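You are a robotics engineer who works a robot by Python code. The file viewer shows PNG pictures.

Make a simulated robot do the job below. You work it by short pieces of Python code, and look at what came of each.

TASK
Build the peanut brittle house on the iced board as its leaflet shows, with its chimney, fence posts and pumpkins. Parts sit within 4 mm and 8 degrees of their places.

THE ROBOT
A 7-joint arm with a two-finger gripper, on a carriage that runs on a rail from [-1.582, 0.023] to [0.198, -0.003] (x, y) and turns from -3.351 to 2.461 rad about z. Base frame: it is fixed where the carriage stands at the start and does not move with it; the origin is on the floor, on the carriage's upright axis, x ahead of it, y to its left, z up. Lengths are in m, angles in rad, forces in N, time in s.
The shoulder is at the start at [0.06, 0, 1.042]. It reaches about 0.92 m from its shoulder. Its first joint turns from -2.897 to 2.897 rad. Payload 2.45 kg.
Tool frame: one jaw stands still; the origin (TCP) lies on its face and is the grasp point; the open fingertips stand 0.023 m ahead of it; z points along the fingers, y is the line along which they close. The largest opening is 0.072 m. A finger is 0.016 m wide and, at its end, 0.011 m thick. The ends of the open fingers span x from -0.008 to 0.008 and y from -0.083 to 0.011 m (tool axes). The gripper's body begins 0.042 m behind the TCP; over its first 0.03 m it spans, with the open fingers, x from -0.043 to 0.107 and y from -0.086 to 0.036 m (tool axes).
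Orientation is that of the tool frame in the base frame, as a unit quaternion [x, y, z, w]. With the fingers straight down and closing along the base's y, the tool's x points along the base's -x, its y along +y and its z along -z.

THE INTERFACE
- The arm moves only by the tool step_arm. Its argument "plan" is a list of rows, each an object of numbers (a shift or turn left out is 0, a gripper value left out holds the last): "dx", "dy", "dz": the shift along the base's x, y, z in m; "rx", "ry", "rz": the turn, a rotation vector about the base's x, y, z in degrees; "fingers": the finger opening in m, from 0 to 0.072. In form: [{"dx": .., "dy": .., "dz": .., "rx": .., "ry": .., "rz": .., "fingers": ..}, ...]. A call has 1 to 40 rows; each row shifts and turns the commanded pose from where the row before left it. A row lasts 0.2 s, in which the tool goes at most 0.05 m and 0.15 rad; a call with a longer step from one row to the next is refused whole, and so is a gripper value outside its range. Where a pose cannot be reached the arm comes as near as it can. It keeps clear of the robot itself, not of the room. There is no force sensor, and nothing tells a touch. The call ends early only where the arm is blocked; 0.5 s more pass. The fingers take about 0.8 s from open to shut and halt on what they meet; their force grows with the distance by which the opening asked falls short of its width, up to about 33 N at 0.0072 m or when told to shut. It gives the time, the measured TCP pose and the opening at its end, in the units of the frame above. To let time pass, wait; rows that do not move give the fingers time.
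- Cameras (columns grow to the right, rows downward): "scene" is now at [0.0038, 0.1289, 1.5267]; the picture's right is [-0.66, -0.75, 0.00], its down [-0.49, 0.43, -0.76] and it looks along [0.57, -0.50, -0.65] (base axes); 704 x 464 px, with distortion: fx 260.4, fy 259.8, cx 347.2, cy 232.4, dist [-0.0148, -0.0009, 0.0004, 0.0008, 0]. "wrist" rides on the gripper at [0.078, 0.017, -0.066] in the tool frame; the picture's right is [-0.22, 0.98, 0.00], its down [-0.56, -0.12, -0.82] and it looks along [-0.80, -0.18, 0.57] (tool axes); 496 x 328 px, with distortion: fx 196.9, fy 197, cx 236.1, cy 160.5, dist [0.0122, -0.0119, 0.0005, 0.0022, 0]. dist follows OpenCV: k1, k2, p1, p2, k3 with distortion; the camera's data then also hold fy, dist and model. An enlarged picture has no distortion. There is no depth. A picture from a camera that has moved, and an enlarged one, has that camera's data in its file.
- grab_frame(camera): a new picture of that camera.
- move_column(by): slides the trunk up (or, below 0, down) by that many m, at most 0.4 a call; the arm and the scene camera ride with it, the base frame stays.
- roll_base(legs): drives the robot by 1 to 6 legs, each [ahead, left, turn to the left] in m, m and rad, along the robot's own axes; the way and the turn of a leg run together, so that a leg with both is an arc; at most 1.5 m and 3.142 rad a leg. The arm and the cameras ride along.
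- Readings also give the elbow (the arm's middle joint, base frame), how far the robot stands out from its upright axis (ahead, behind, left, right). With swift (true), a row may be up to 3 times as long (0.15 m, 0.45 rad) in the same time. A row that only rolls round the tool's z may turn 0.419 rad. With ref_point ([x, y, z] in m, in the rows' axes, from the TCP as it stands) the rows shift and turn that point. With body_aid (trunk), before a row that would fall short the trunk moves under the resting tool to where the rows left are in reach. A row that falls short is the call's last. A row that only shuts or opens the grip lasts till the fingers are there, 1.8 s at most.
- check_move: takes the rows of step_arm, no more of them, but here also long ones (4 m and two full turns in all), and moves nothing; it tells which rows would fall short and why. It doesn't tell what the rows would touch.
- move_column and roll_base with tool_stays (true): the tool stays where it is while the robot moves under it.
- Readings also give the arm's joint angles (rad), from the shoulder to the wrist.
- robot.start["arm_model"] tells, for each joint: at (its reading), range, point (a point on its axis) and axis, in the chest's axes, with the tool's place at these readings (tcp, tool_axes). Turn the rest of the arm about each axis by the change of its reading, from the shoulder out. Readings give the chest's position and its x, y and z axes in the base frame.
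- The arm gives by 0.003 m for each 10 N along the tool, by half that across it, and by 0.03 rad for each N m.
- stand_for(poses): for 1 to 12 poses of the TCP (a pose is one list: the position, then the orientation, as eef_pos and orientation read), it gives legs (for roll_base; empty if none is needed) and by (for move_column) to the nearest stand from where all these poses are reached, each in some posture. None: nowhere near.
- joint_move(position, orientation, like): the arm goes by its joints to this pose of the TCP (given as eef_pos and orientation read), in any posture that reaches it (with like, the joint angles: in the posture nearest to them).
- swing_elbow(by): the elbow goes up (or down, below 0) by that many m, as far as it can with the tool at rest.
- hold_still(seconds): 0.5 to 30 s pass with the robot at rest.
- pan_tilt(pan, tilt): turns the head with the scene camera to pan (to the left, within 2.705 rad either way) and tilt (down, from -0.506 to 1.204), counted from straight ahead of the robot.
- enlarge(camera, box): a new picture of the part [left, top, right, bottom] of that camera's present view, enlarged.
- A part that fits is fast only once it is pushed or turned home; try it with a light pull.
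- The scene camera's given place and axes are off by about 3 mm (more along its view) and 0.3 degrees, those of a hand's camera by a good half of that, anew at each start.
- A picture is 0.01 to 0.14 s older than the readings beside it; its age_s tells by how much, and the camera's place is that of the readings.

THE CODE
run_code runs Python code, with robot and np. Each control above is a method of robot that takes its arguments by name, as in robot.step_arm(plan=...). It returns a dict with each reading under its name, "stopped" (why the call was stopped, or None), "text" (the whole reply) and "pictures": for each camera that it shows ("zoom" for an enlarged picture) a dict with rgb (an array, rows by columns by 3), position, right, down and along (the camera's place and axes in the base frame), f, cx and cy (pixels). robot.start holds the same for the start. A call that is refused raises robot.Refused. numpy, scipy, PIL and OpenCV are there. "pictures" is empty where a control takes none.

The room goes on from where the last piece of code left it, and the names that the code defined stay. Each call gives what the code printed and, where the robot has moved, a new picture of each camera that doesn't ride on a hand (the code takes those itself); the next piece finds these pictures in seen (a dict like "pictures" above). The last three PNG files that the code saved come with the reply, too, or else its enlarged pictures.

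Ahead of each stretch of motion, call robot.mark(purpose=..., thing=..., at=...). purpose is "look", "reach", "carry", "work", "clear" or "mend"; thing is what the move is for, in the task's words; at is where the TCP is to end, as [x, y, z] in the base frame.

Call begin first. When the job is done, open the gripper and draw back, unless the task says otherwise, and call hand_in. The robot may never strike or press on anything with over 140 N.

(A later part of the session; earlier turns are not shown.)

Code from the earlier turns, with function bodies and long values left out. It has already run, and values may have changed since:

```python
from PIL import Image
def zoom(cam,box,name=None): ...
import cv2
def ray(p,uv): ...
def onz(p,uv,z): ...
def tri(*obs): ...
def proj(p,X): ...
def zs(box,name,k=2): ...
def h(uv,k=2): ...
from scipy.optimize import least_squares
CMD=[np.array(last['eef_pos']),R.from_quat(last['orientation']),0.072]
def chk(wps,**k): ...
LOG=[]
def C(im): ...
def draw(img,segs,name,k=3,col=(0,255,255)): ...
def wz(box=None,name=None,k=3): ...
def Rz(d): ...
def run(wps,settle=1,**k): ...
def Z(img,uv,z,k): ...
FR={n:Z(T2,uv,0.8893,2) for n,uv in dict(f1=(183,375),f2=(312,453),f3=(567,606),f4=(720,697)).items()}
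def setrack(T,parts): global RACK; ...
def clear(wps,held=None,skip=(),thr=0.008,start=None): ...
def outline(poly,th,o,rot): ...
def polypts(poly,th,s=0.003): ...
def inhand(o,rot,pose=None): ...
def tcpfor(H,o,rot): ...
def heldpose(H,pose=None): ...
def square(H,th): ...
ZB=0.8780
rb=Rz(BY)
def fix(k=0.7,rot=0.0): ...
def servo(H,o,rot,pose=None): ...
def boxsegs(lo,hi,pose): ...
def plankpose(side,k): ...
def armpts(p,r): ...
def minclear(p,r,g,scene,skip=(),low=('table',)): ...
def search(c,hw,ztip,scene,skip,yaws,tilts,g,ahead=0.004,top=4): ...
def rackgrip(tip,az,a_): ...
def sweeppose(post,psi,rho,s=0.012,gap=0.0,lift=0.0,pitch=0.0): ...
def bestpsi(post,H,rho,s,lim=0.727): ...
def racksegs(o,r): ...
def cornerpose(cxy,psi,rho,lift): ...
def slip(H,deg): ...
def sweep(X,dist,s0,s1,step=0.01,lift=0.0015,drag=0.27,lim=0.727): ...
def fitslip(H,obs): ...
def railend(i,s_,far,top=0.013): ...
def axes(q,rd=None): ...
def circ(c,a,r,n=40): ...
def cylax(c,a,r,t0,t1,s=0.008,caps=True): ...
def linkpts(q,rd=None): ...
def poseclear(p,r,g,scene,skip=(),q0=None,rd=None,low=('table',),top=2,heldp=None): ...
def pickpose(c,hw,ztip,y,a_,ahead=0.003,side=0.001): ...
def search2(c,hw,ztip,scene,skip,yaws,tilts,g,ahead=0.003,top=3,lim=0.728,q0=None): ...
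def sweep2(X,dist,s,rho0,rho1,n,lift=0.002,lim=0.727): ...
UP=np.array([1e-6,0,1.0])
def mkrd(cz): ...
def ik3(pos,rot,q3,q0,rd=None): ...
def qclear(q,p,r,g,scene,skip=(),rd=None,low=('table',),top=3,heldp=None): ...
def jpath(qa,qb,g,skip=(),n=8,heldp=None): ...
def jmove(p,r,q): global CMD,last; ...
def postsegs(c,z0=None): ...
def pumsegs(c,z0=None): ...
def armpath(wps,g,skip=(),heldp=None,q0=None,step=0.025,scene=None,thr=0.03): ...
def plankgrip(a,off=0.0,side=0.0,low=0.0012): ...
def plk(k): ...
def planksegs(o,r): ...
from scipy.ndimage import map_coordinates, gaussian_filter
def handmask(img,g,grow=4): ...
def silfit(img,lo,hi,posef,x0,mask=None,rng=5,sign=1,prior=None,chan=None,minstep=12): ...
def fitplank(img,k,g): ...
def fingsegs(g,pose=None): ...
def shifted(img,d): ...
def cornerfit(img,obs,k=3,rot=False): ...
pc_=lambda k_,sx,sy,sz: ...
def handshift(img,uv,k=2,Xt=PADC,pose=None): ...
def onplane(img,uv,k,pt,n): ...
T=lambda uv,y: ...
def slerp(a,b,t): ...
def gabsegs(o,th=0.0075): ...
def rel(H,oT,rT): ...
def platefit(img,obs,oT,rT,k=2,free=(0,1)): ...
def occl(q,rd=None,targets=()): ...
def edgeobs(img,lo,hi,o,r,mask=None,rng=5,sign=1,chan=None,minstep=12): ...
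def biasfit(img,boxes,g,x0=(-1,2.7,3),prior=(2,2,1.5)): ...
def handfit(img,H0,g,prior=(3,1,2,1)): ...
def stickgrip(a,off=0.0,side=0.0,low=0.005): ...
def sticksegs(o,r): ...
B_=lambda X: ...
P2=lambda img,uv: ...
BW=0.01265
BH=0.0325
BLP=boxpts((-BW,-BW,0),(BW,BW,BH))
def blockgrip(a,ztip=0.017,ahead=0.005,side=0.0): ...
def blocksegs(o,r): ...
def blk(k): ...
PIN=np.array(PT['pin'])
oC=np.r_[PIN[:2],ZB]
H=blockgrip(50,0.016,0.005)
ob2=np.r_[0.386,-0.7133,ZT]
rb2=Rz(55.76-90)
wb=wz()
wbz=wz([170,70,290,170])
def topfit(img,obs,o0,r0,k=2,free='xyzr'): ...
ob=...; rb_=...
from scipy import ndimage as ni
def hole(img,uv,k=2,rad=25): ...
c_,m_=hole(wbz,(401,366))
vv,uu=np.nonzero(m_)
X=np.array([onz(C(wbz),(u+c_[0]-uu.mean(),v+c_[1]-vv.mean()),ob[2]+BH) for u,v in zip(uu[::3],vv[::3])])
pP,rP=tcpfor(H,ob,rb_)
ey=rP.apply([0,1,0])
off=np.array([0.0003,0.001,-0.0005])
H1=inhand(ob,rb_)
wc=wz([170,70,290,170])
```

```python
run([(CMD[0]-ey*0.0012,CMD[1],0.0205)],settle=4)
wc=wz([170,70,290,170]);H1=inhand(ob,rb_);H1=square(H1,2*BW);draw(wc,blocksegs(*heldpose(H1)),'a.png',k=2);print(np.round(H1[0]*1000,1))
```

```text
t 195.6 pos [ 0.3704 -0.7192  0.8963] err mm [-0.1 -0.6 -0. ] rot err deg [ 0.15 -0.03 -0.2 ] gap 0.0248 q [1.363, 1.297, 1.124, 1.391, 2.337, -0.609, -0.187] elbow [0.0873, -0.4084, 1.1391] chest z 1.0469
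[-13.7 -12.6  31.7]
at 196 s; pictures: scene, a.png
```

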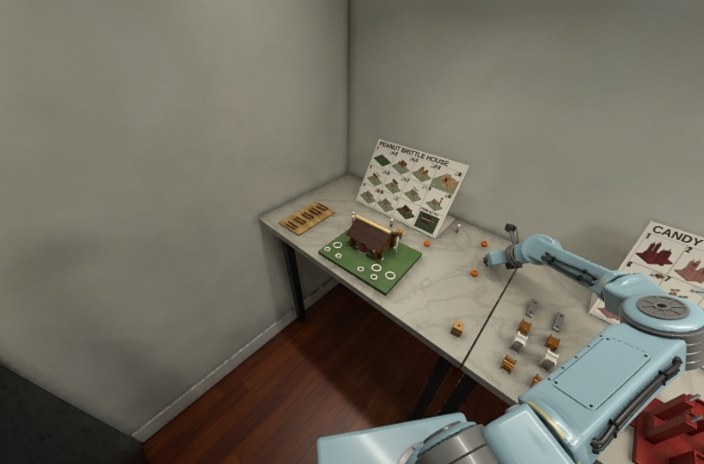

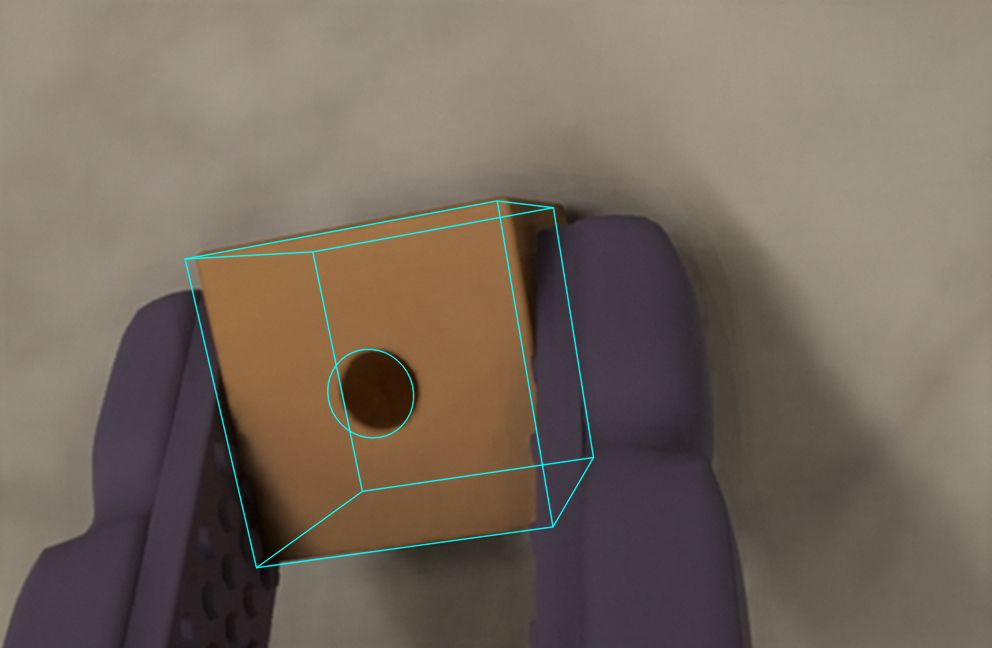

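```python
o_,r_=heldpose(H1)
o_,r_=topfit(wc,[((1,1,1),(195.5,252.5)),((1,-1,1),(507,195.5)),((0,0,1),tuple(hole(wc,(380,390),rad=32)[0]*2+0.5)),((1,-1,0),(565,206)),((-1,1,1),(269,562))],o_,r_)
H1=inhand(o_,r_,wc['tcp']);print(np.round(H1[0]*1000,1))
PT=0.9745
pL,rL=tcpfor(H1,np.r_[PIN[:2],PT+0.005]-rb.apply([0.021,0,0]),rb)
p0,r0=CMD[0],CMD[1]
wps=[(p0+[0.004,0.003,0.035],r0),(p0+(pL-p0)*0.3+[0,0,0.055],slerp(r0,rL,0.3)),(p0+(pL-p0)*0.8+[0,0,0.025],slerp(r0,rL,0.9),None,0.045),(pL+[0,0,0.002]-rb.apply([0.012,0,0]),rL),(pL,rL)]
hp=H1[1].apply(BLP)+H1[0]
clear(wps,held=(hp,0.025),skip=('b2','table'),thr=0.02);armpath(wps,0.025);chk(wps)
```

```text
topfit {'x': np.float64(-0.36), 'y': np.float64(-0.83), 'z': np.float64(-0.35), 'r': np.float64(-0.09)} res [ 0.4  0.6  0.9  0.3  1.  -0.3 -1.5 -1.  -1.2  0.2]
[-13.8 -11.8  32.1]
clearance [(('held', 'pin'), (0.0067, '64/64'))]
arm [] end q [ 1.1   1.13  1.35  1.67  2.47 -0.78 -0.21] ik err 0.0
11 rows; max wrist dist 0.6084 every row is in reach
at 196 s; pictures: scene
```

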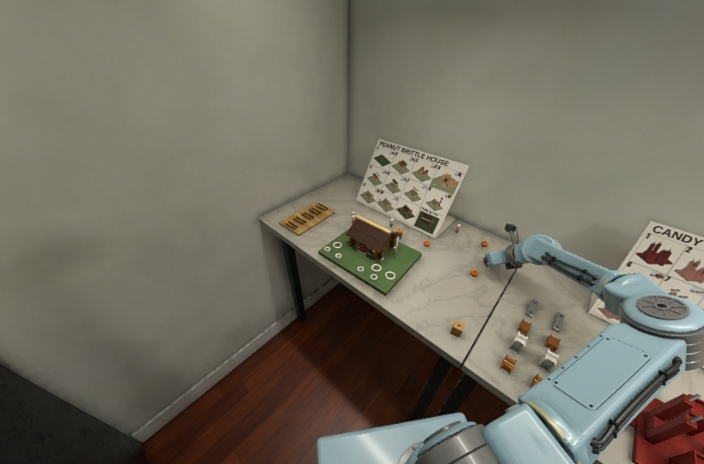

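```python
robot.mark(purpose='carry',thing='chimney block',at=[float(v) for v in tcpfor(H1,oC,rb)[0]])
run(wps)
def pinsegs(P=None):
    P=PIN if P is None else P
    return [circ(np.r_[P[:2],PT-0.0025],UP,0.0025),circ(np.r_[P[:2],ZB],UP,0.0025)]
wd=wz();draw(wd,blocksegs(*heldpose(H1))+pinsegs()+[circ(np.r_[v[:2],0.889],UP,0.0115) for v in FR.values()],'a.png')
we=wz([170,50,290,170]);draw(we,pinsegs(),'b.png',k=2)
z1=zs([370,205,440,265],'z1.png')
```

```text
t 198.4 pos [ 0.6136 -0.5126  1.0134] err mm [0.2 0.7 0.5] rot err deg [-0.25 -0.02 -0.18] gap 0.0248 q [1.101, 1.122, 1.351, 1.672, 2.468, -0.771, -0.204] elbow [0.1921, -0.4085, 1.2153] chest z 1.0469
at 198 s; pictures: scene, a.png, b.png, z1.png
```

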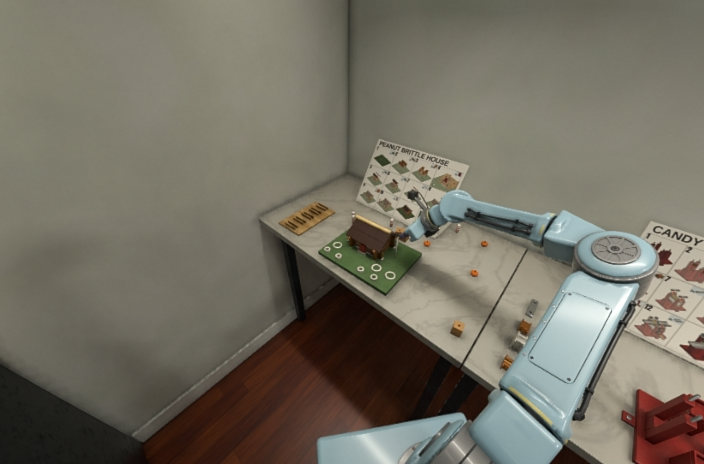

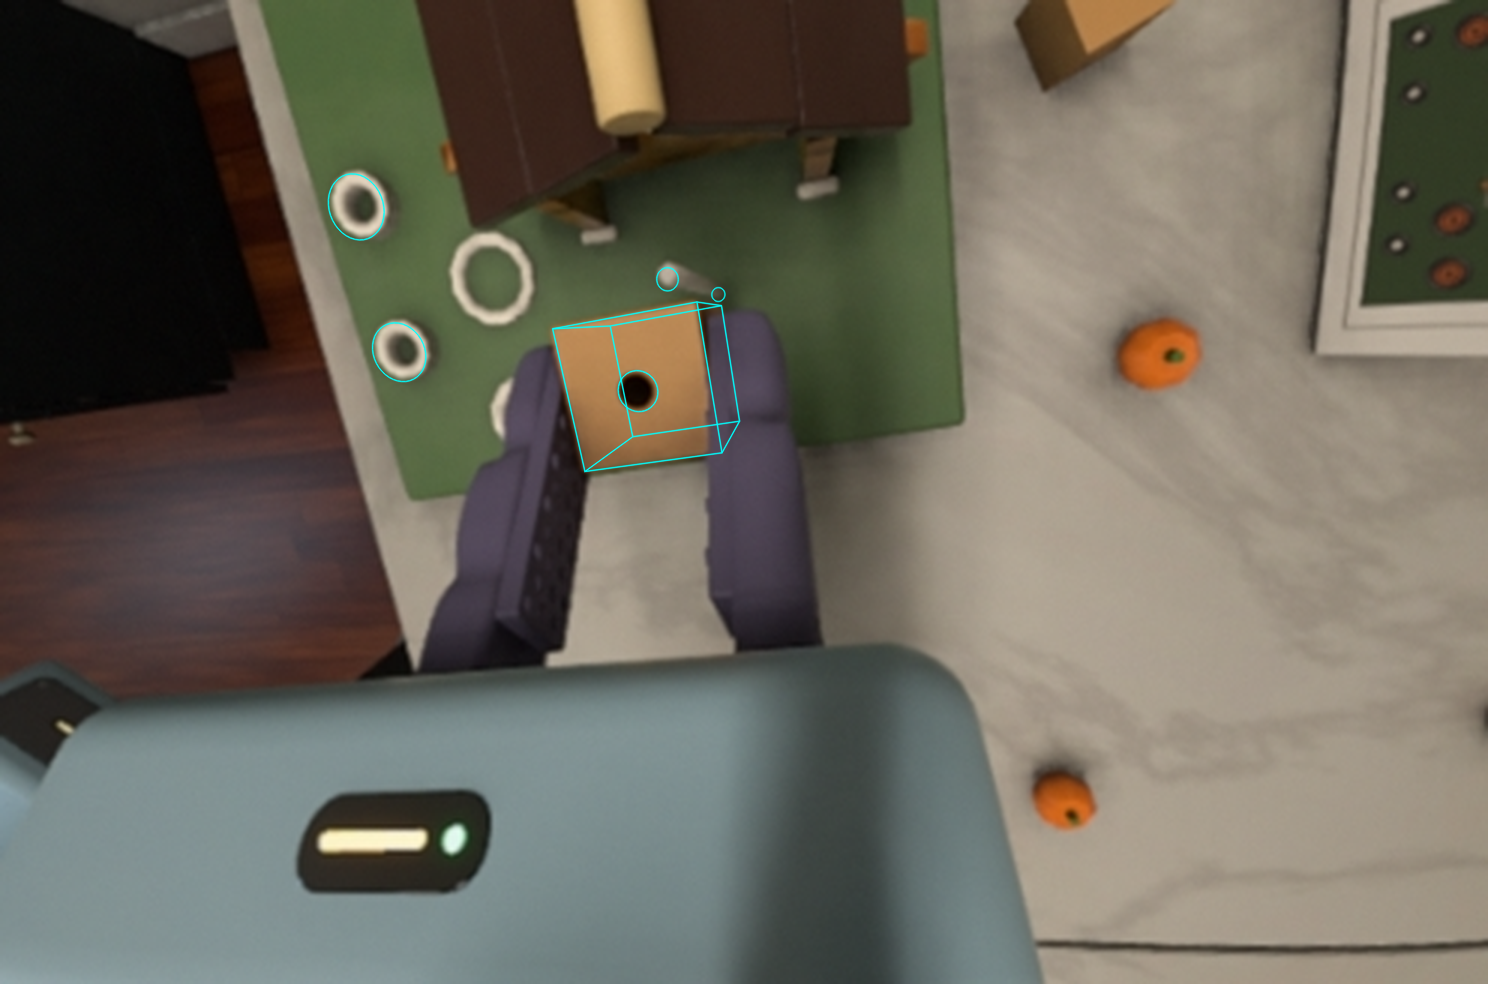

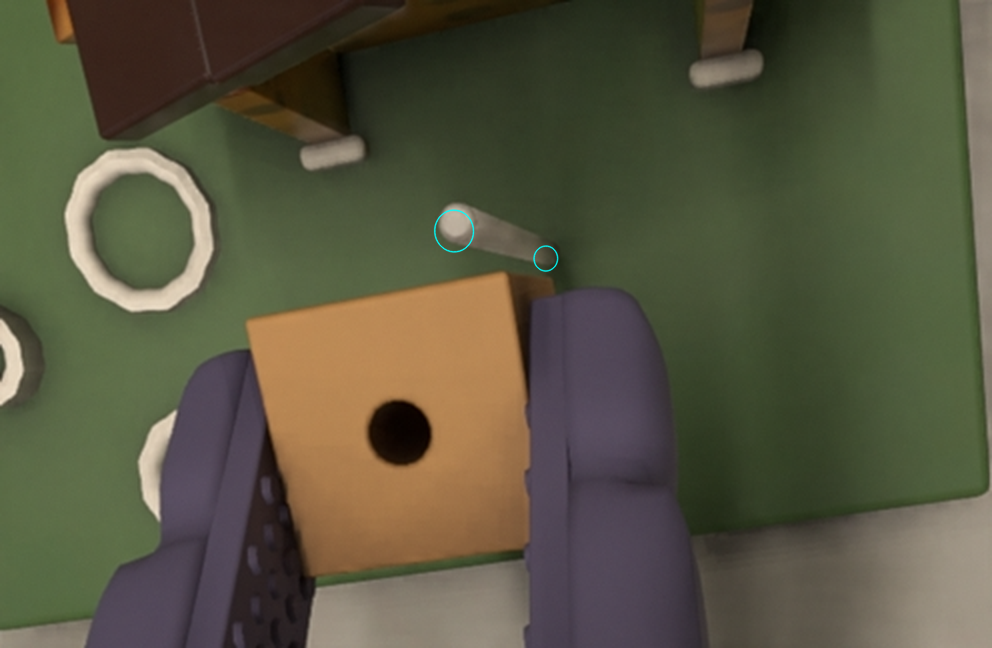

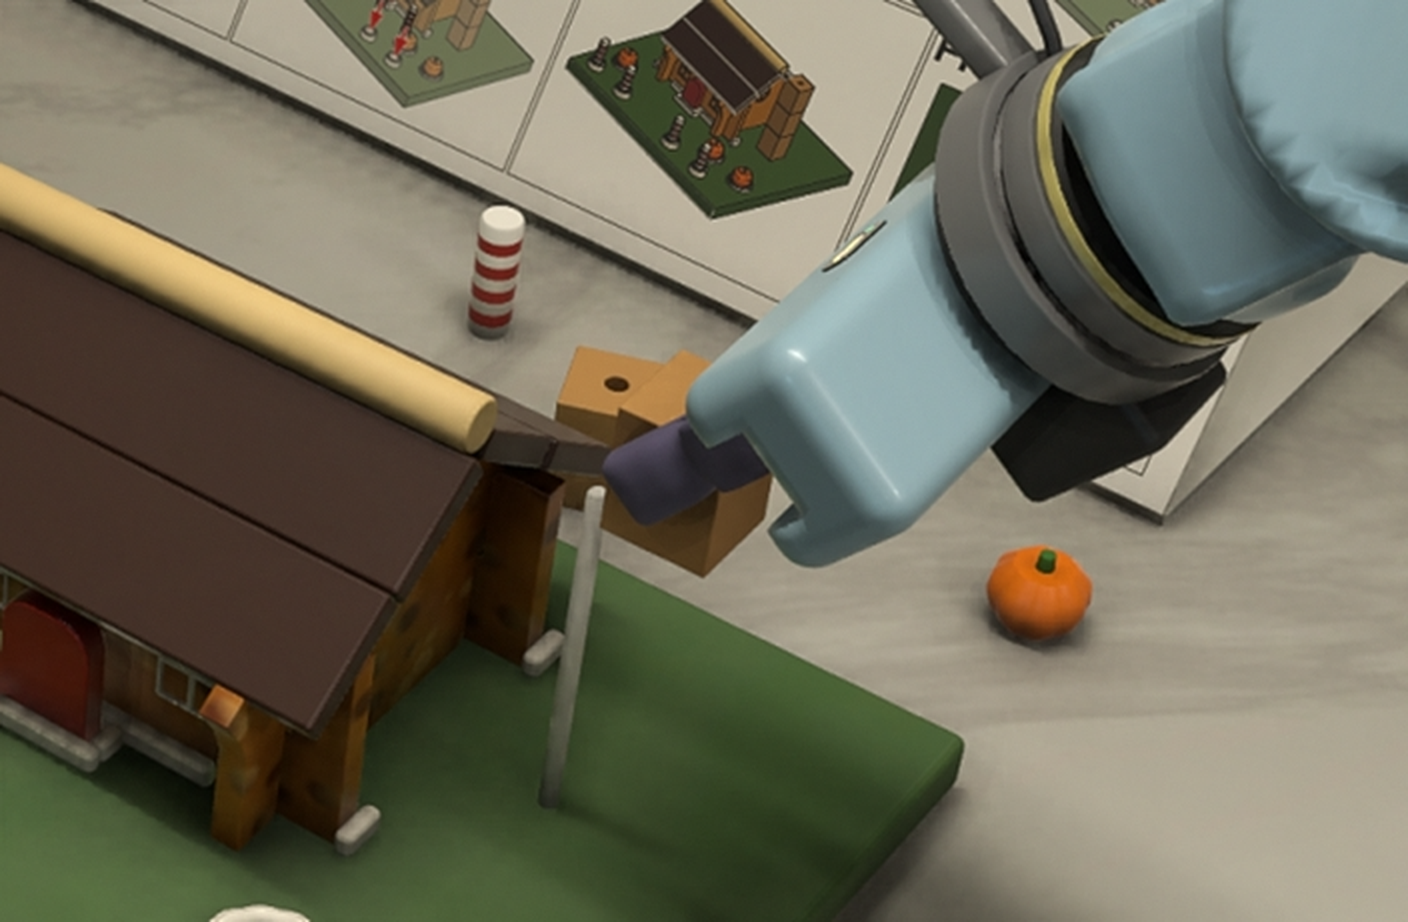

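```python
wf_=wz([215,70,295,123]);draw(wf_,pinsegs(),'a.png',k=3)
z2=zoom('scene',[388,218,422,248]);z2=dict(z2)
draw(z2,blocksegs(*heldpose(H1))+pinsegs(),'b.png',k=2)
Image.fromarray(z2['rgb']).resize((z2['rgb'].shape[1]*2,z2['rgb'].shape[0]*2),Image.LANCZOS).save('c.png');print(z2['rgb'].shape)
```

```text
(461, 704, 3)
at 198 s; pictures: a.png, b.png, c.png
```

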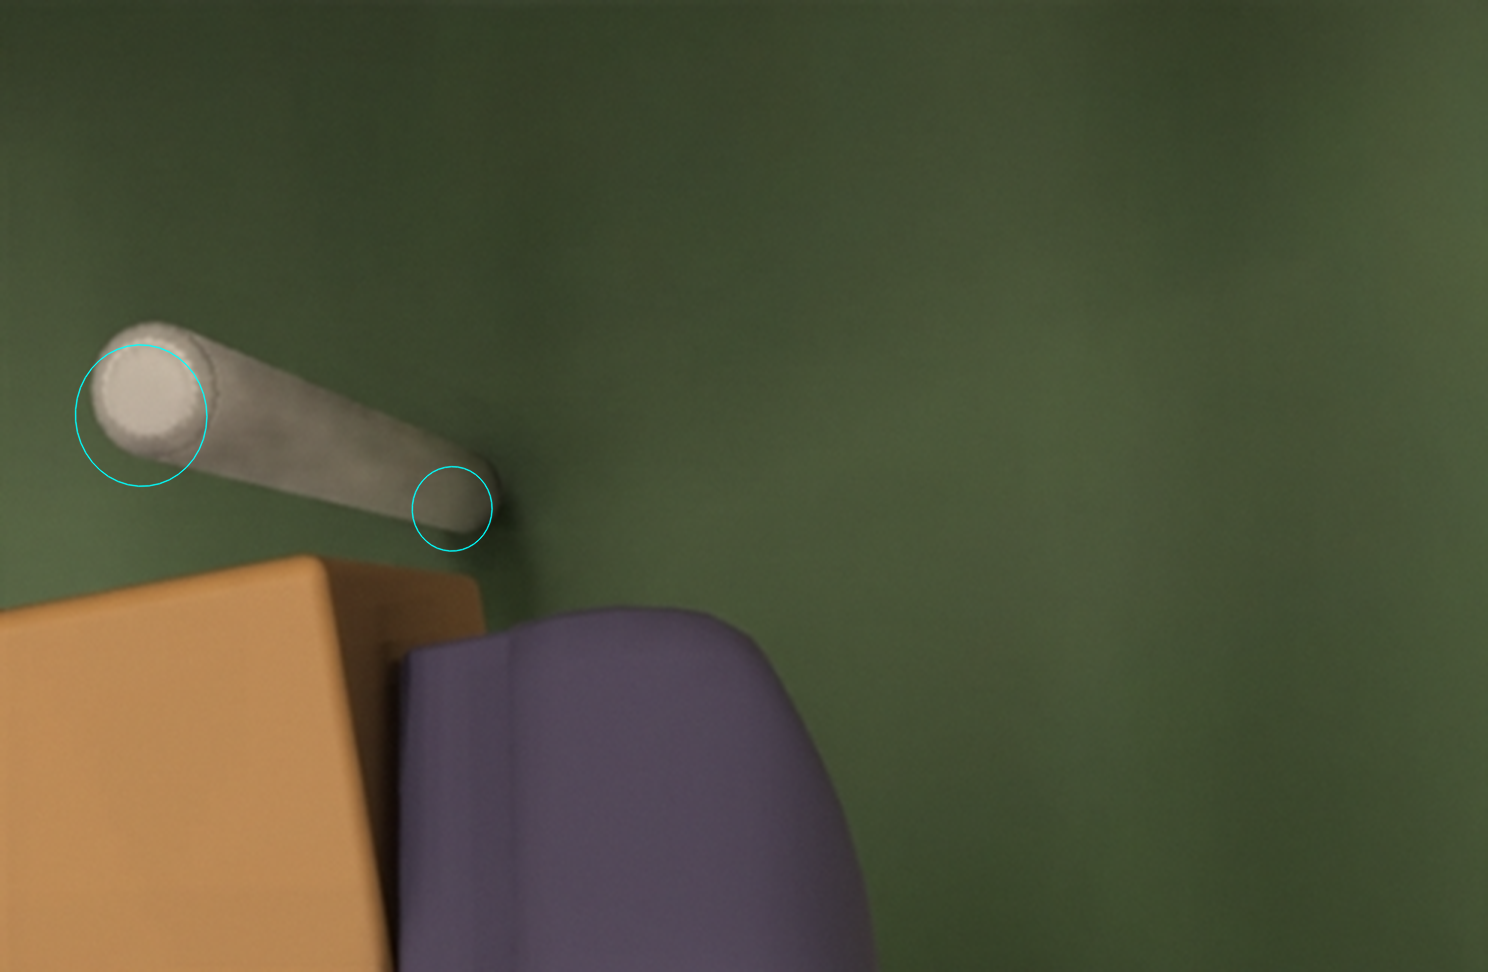

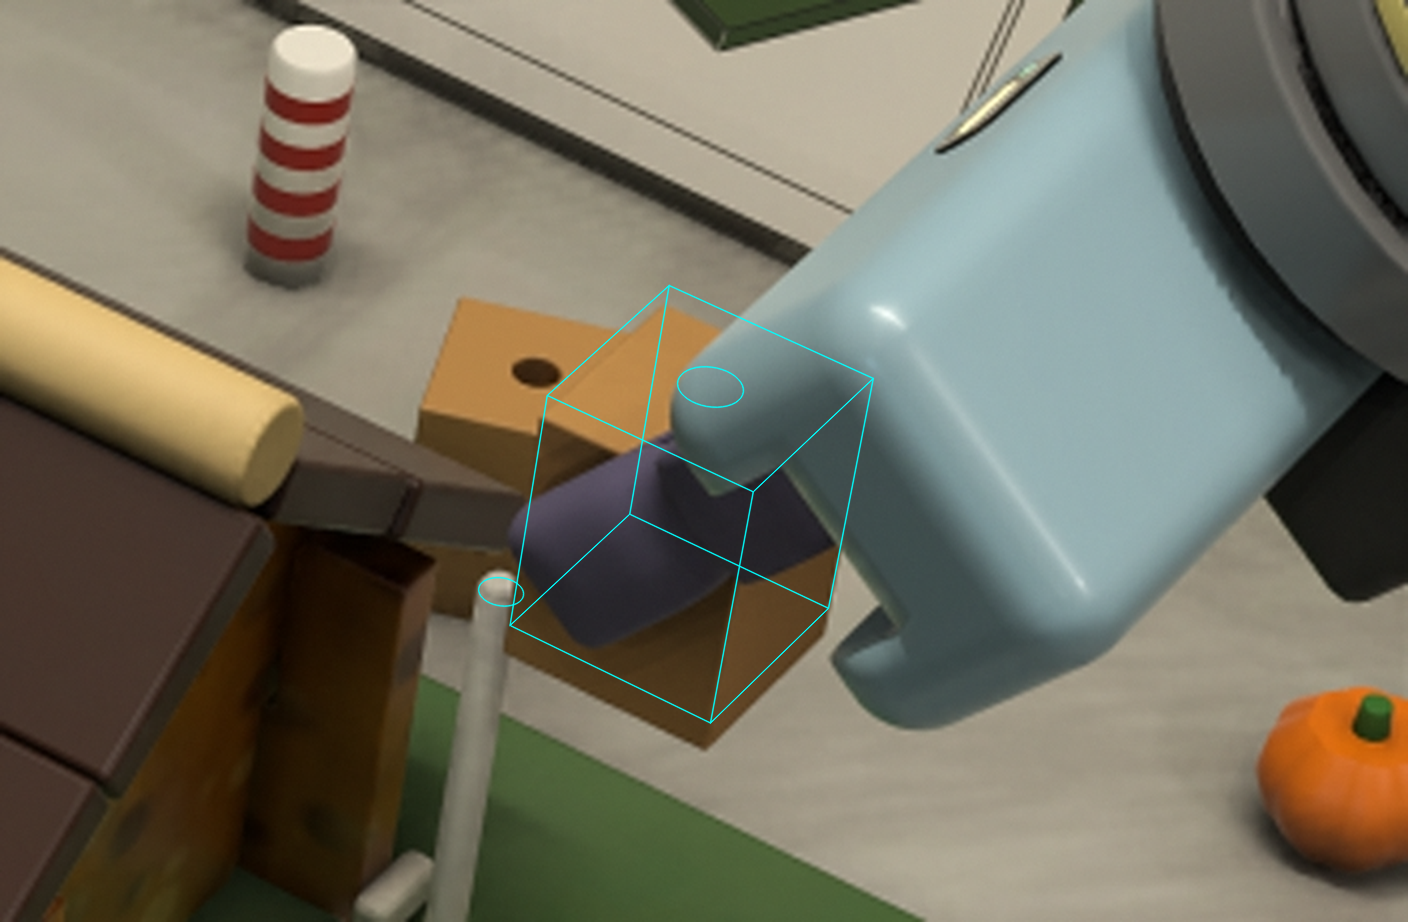

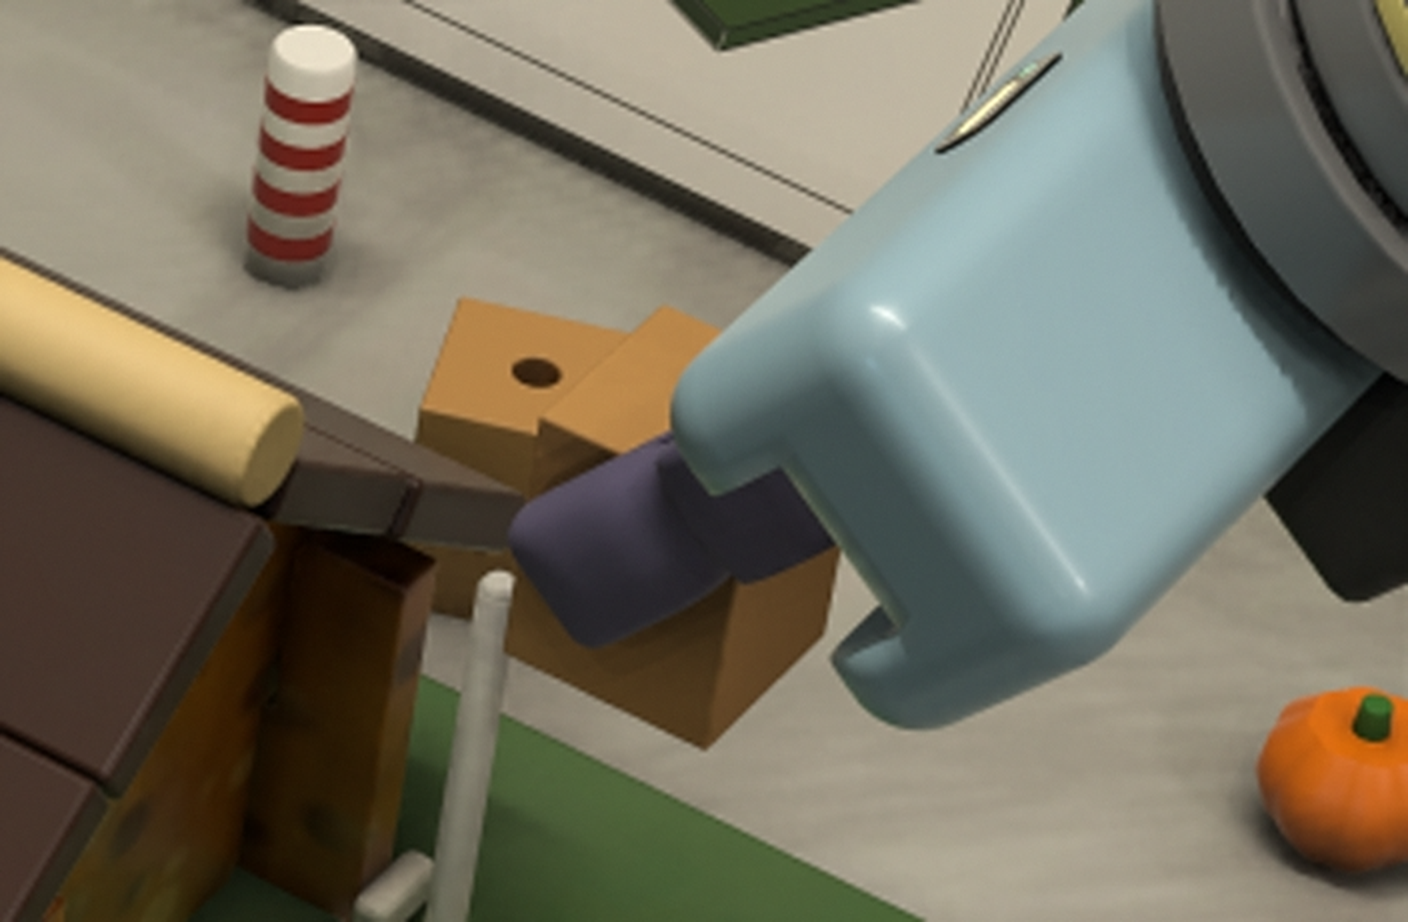

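```python
def scenerel(img,obs,pose,k=2):
    """scene picture moved across its view so that the held block's corners fit"""
    o,r=pose;ci=C(img);e1,e2=np.array(ci['right']),np.array(ci['down']);los=o-np.array(ci['position']);los/=np.linalg.norm(los);e1=e1-los*(e1@los);e1/=np.linalg.norm(e1);e2=np.cross(los,e1)
    def f(x): return np.concatenate([proj(ci,o+r.apply(np.array(s_)*[BW,BW,BH])+0.001*(x[0]*e1+x[1]*e2))[0]-h(uv,k) for s_,uv in obs])
    s=least_squares(f,[0,0]);d=0.001*(s.x[0]*e1+s.x[1]*e2);print('scene shift',np.round(d*1000,1),'res',np.round(s.fun,1));c2=dict(ci);c2['position']=np.array(ci['position'])-d;return c2
bp=heldpose(H1,wf_['tcp'])
c2=scenerel(z2,[((-1,1,0),(706,750)),((-1,-1,0),(825,634)),((1,-1,1),(665,305)),((1,1,1),(539,418)),((1,1,0),(505,652))],bp)
X,res=tri((c2,h((498.5,580),2)),(C(wf_),h((148.5,389),3)));print(X,res,'pin top - block bottom (board axes)',np.round(rb.inv().apply(X-bp[0])*1000,2))
print('foot',Z(wf_,(463,495),ZB+X[2]-PT,3), Z(wf_,(463,495),ZB,3))
print('block rot',np.round((rb.inv()*bp[1]).as_rotvec(degrees=True),2))
# pin diameter
print(np.linalg.norm(Z(wf_,(160,322),X[2]-0.002,3)-Z(wf_,(150,458),X[2]-0.002,3)),np.linalg.norm(Z(wf_,(148,342),X[2],3)-Z(wf_,(148,436),X[2],3)))
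wl=wz([130,0,310,119]);draw(wl,[],'a.png',k=3)
```

```text
scene shift [-0.7  1.6 -2.1] res [-0.3 -1.3 -0.8 -0.8 -0.5  2.4  1.5  1.   0.  -1.2]
[ 0.6448 -0.5018  0.976 ] [0.2, 0.2] pin top - block bottom (board axes) [21.42 -1.67 -3.9 ]
foot [ 0.6447 -0.5016  0.8795] [ 0.6448 -0.5014  0.878 ]
block rot [-0.26 -0.01 -0.18]
0.004736628383880912 0.003214080947725886
at 198 s; pictures: a.png
```

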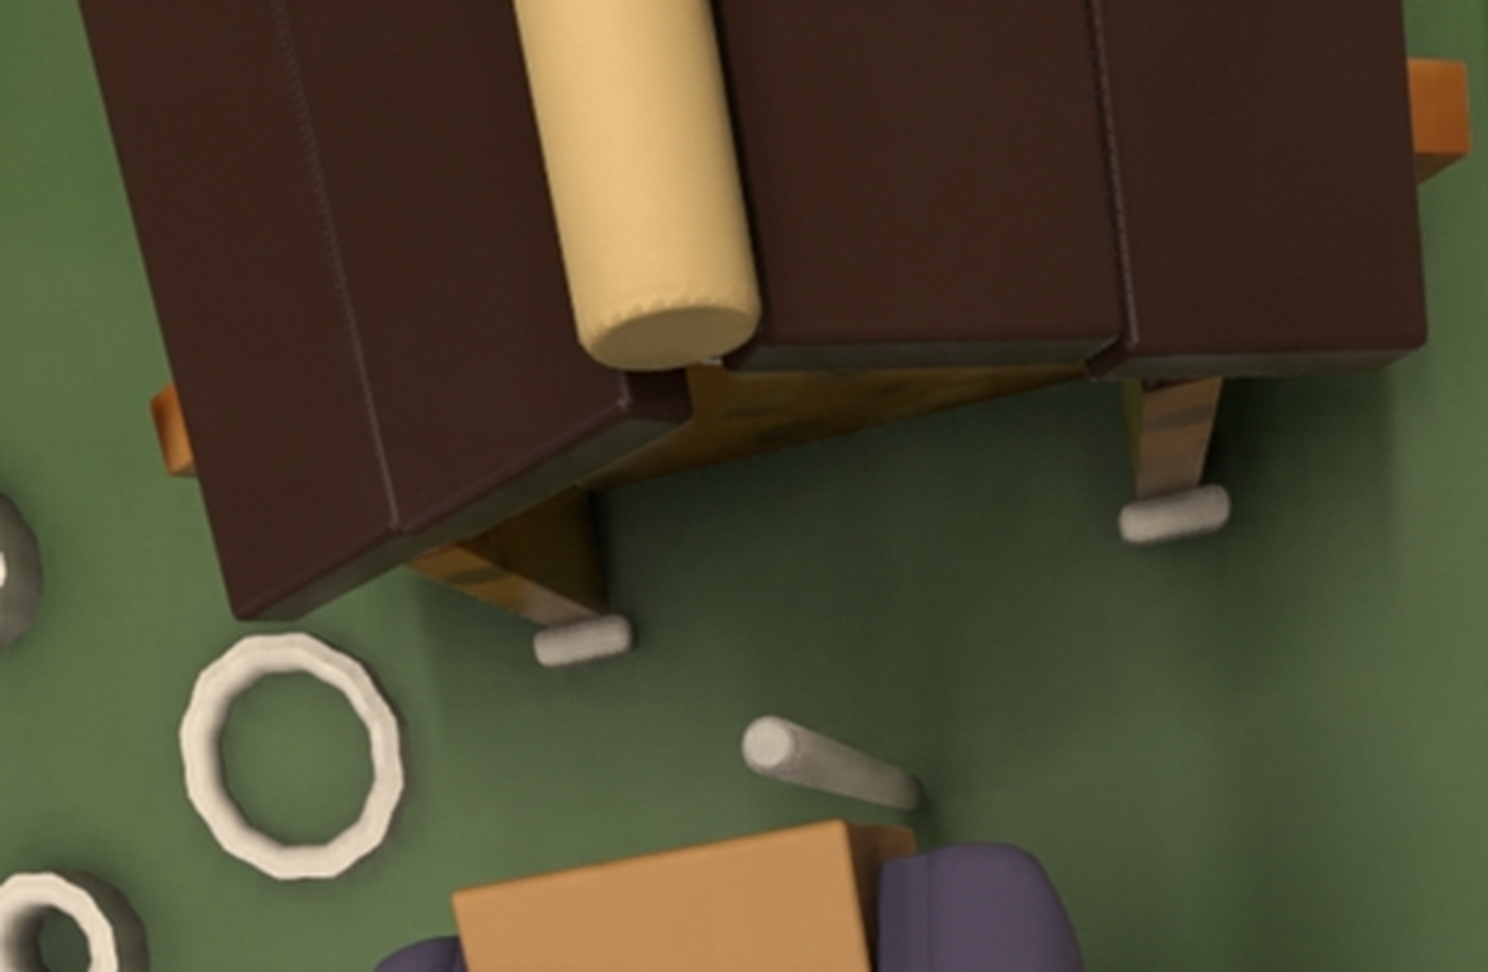

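```python
PX=X.copy();PXY=np.array([0.6448,-0.5017])
LM=dict(fu=Z(wl,(623,401),0.9745,3),seam=Z(wl,(397,523),0.955,3),rl=Z(wl,(1424,343),0.935,3),stop1=Z(wl,(583,640),ZB+0.005,3),stop2=Z(wl,(1174,513),ZB+0.005,3),stick=Z(wl,(675,337),0.980,3))
print({k:B_(v) for k,v in LM.items()})
p1,r1=servo(H1,np.r_[PXY,PX[2]+0.0025],rb)
run([(p1,r1,None,0.012)])
rel(H1,np.r_[PXY,PX[2]],rb)
wm=wz([130,20,310,139]);draw(wm,[[v] for v in LM.values()],'a.png',k=3)
z3=zoom('scene',[384,214,418,244]);draw(z3,[],'b.png',k=2)
```

```text
{'fu': array([-77. ,   5.9,  96.5]), 'seam': array([-76.7,  34.2,  77. ]), 'rl': array([-76.3, -62.4,  57. ]), 'stop1': array([-77. ,  39.7,   5. ]), 'stop2': array([-76.9, -40.7,   5. ]), 'stick': array([-75.3,  -0.2, 102. ])}
t 199.2 pos [ 0.6357 -0.5148  1.0116] err mm [ 0.8 -0.4  0.1] rot err deg [-0.17  0.31  0.16] gap 0.0248 q [1.042, 1.136, 1.339, 1.611, 2.48, -0.798, -0.201] elbow [0.2177, -0.4132, 1.2098] chest z 1.0469
off (len,up,normal) mm [ 0.3 -1.   2.1] deg [0.1  0.33 0.33]
at 199 s; pictures: scene, a.png, b.png
```

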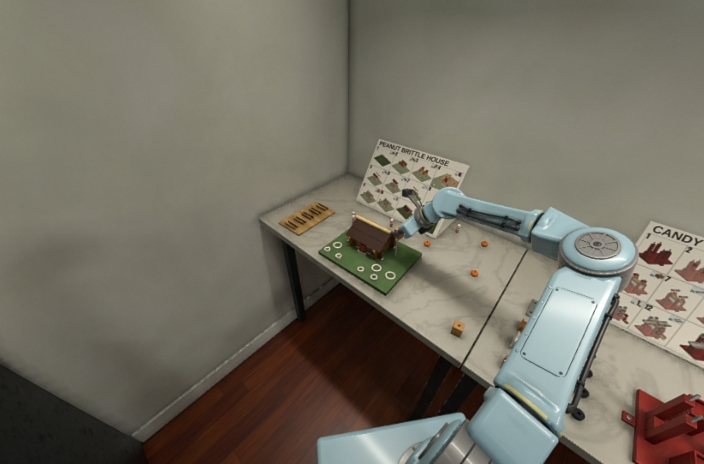

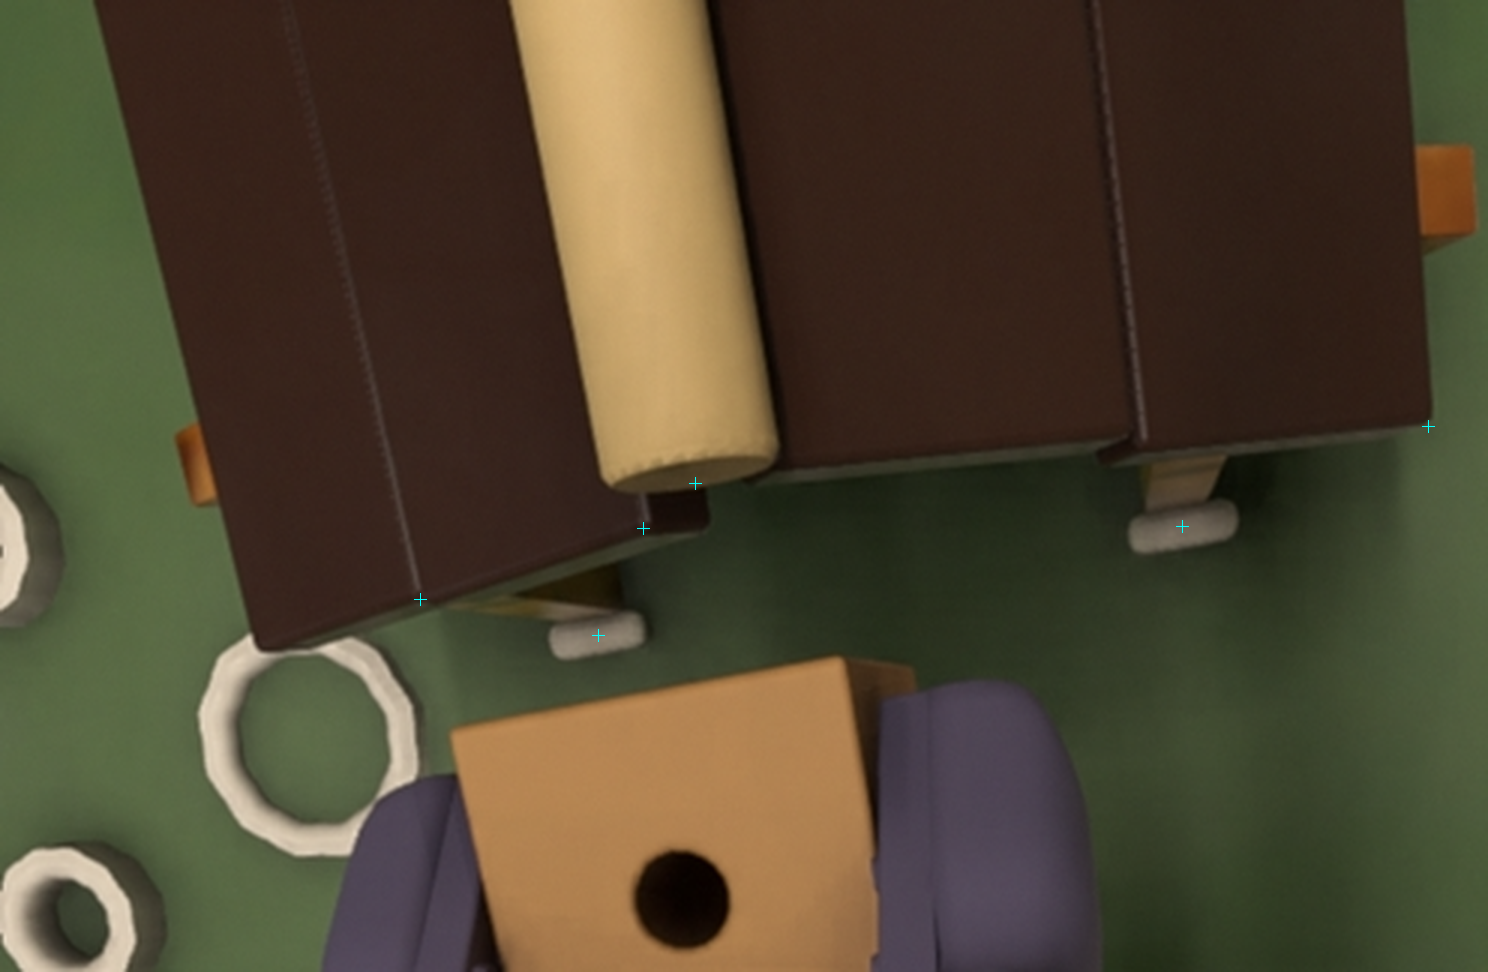

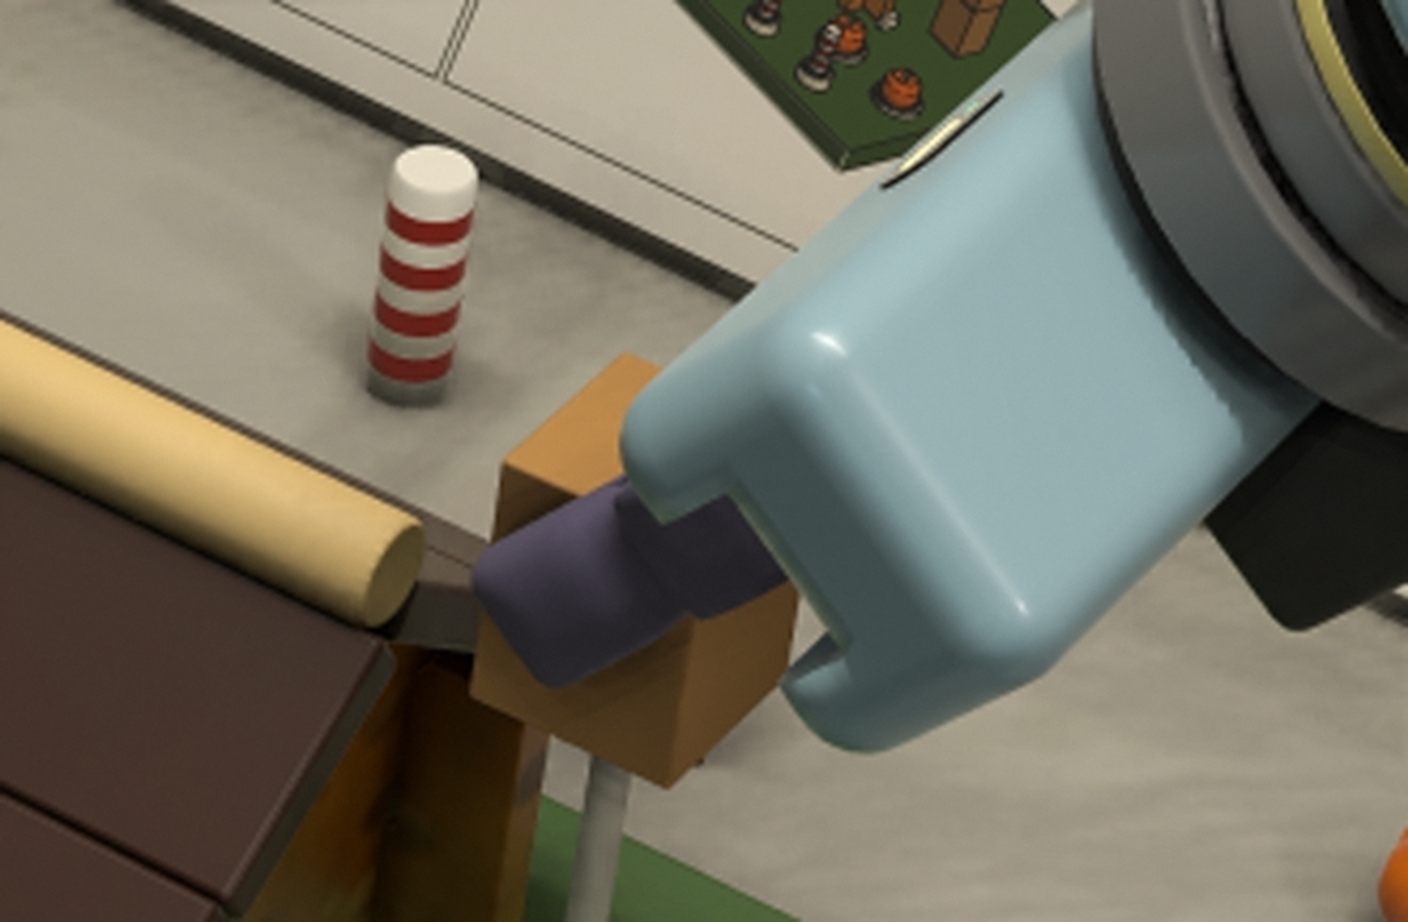

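```python
bp=heldpose(H1,wm['tcp'])
c3=scenerel(z3,[((-1,1,0),(669,789)),((-1,-1,0),(787,672)),((1,-1,1),(627,351)),((1,1,1),(503,462)),((1,1,0),(470,695))],bp)
def pinoff(c,uvs,k=2):
    out=[]
    for uv in uvs:
        o,d=ray(c,h(uv,k));n=np.cross(d,UP);n/=np.linalg.norm(n);out.append(round(float((np.r_[PXY,0.95]-o)@n)*1000,2))
    print('assumed pin minus seen pin, along',np.round(n,2),out)
pinoff(c3,[(608.5,770),(590,915)])
p1,r1=servo(H1,np.r_[PXY,PX[2]+0.0012],rb)
run([(p1,CMD[1])])
rel(H1,np.r_[PXY,PX[2]],rb)
```

```text
scene shift [-1.2  1.3 -2.2] res [-0.3 -2.  -0.8  0.7 -0.8  2.4  0.8  0.4  1.1 -1.5]
assumed pin minus seen pin, along [-0.89 -0.46  0.  ] [0.45, -0.11]
t 199.6 pos [ 0.6335 -0.5135  1.011 ] err mm [-0.9 -0.1  0.4] rot err deg [-0.14  0.24  0.16] gap 0.0248 q [1.047, 1.134, 1.339, 1.621, 2.478, -0.792, -0.199] elbow [0.215, -0.4137, 1.213] chest z 1.0469
off (len,up,normal) mm [-1.9  0.5  1.5] deg [0.12 0.26 0.33]
at 200 s; pictures: scene
```

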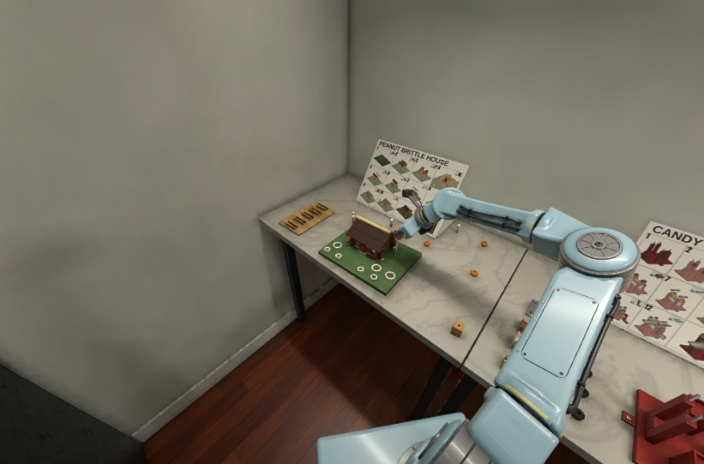

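```python
def track(ref,new,pts,r=14):
    """shift of the true camera from its reading in new, relative to ref, by patches round 3D points"""
    cr,cn=C(ref),C(new);A=ref['rgb'].astype(np.float32).mean(2);B=new['rgb'].astype(np.float32).mean(2);obs=[]
    for X_ in pts:
        g=np.mgrid[-r:r+1,-r:r+1].reshape(2,-1).T[:,::-1];u1=proj(cn,X_)[0]
        Xp=np.array([onz(cn,u1+d,X_[2]) for d in ([0,0],[10,0],[0,10])]);u0=proj(cr,Xp);M=np.c_[(u0[1]-u0[0])/10,(u0[2]-u0[0])/10]
        ua=u0[0]+g@M.T
        if ua.min()<0 or ua[:,0].max()>A.shape[1]-1 or ua[:,1].max()>A.shape[0]-1: continue
        T=map_coordinates(A,[ua[:,1],ua[:,0]],order=1).reshape(2*r+1,2*r+1).astype(np.float32)
        R2=r+12;g2=np.mgrid[-R2:R2+1,-R2:R2+1].reshape(2,-1).T[:,::-1]+u1
        S=map_coordinates(B,[g2[:,1],g2[:,0]],order=1).reshape(2*R2+1,2*R2+1).astype(np.float32)
        m=cv2.matchTemplate(S,T,cv2.TM_CCOEFF_NORMED);j,i=np.unravel_index(m.argmax(),m.shape)
        if not(0<i<24 and 0<j<24) or m.max()<0.8: continue
        di=0.5*(m[j,i-1]-m[j,i+1])/(m[j,i-1]-2*m[j,i]+m[j,i+1]);dj=0.5*(m[j-1,i]-m[j+1,i])/(m[j-1,i]-2*m[j,i]+m[j+1,i])
        d=X_-onz(cn,u1+[i+di-12,j+dj-12],X_[2]);obs.append(d);print('   ',np.round(rb.inv().apply(d)[:2]*1000,2),round(float(m.max()),2))
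    return np.mean(obs,0)
wn=wz([130,20,310,139])
LM2=[Z(wm,uv,z_,3) for uv,z_ in (((598,636),ZB+0.005),((1183,527),ZB+0.005),((690,478),0.981),((680,522),0.972),((1425,420),0.935))]
print(track(wm,wn,LM2));rel(H1,np.r_[PXY,PX[2]],rb)
for L in LOG[-3:]: print(L['eef_pos'],L['joint angles'])
```

```text
[0.26 0.21] 0.98
    [ 0.32 -0.03] 0.99
    [0.42 0.1 ] 1.0
    [0.42 0.17] 0.98
    [ 0.45 -0.05] 1.0
[0.0004 0.0001 0.    ]
off (len,up,normal) mm [-1.9  0.5  1.5] deg [0.12 0.26 0.33]
[0.6139, -0.5123, 1.0143] [1.101, 1.122, 1.351, 1.672, 2.468, -0.771, -0.204]
[0.6362, -0.5147, 1.0118] [1.042, 1.136, 1.339, 1.611, 2.48, -0.798, -0.201]
[0.6335, -0.5123, 1.0113] [1.047, 1.134, 1.339, 1.621, 2.478, -0.792, -0.199]
at 200 s; pictures: 922_zoom.png
```

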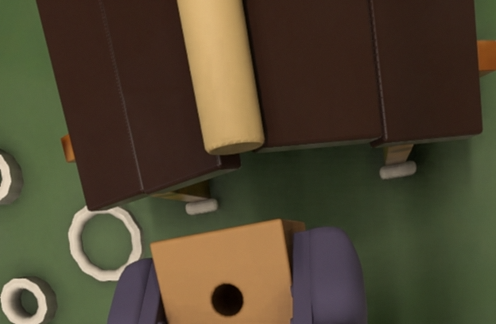

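```python
run([(CMD[0]+rb.apply([0.0007,-0.0003,-0.001]),CMD[1])])
wn=wz([130,20,310,139]);d_=track(wm,wn,LM2);rel(H1,np.r_[PXY,PX[2]]-d_,rb)
```

```text
t 200.2 pos [ 0.6353 -0.5136  1.0093] err mm [ 0.2  0.1 -0.3] rot err deg [-0.17  0.3   0.18] gap 0.0248 q [1.042, 1.136, 1.335, 1.618, 2.475, -0.791, -0.199] elbow [0.2166, -0.4168, 1.2101] chest z 1.0469
    [0.25 0.02] 0.99
    [ 0.28 -0.31] 0.98
    [0.24 0.11] 1.0
    [0.23 0.05] 0.98
    [ 0.23 -0.22] 1.0
off (len,up,normal) mm [ 0.2  0.2 -0.2] deg [0.09 0.32 0.36]
at 200 s; pictures: scene, 927_zoom.png
```

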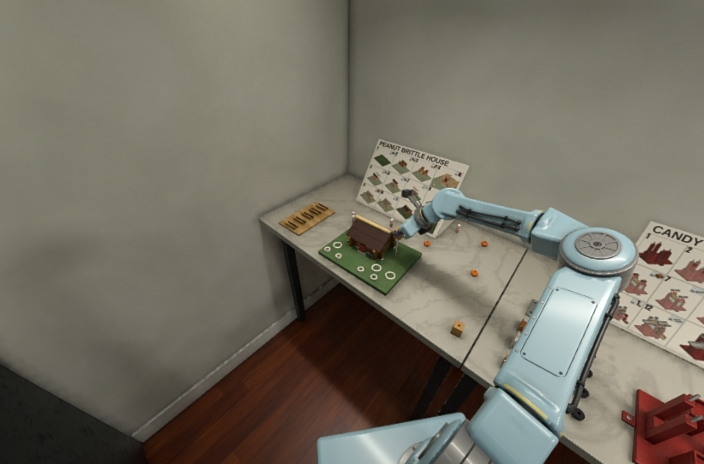

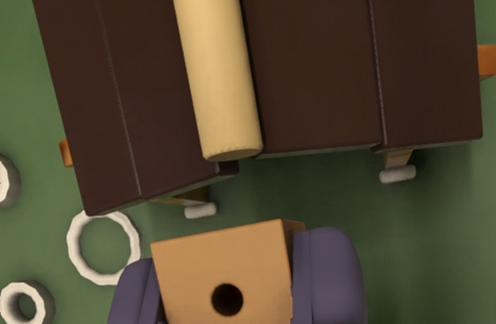

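```python
wh0=wz([170,70,290,170])
run([(CMD[0]+[0,0,-0.007],CMD[1],None,0.0035)])
wn=wz([130,20,310,139],'a.png');d_=track(wm,wn,LM2);rel(H1,np.r_[PXY,PX[2]]-d_,rb)
wh=wz([170,70,290,170]);print(hole(wh0,(380,390),rad=32)[0],hole(wh,(380,390),rad=32)[0])
```

```text
t 200.8 pos [ 0.6348 -0.5146  1.0025] err mm [-0.3 -0.9 -0. ] rot err deg [-0.05  0.14  0.17] gap 0.0248 q [1.042, 1.147, 1.328, 1.623, 2.463, -0.777, -0.202] elbow [0.2146, -0.4176, 1.2031] chest z 1.0469
    [0.3  0.17] 0.99
    [ 0.31 -0.22] 0.98
    [0.34 0.57] 0.99
    [0.31 0.35] 0.98
    [ 0.32 -0.64] 0.96
off (len,up,normal) mm [-0.2 -0.6 -6.9] deg [0.21 0.16 0.34]
[189.5966 194.3737] [189.5894 194.4207]
at 201 s; pictures: scene, a.png
```

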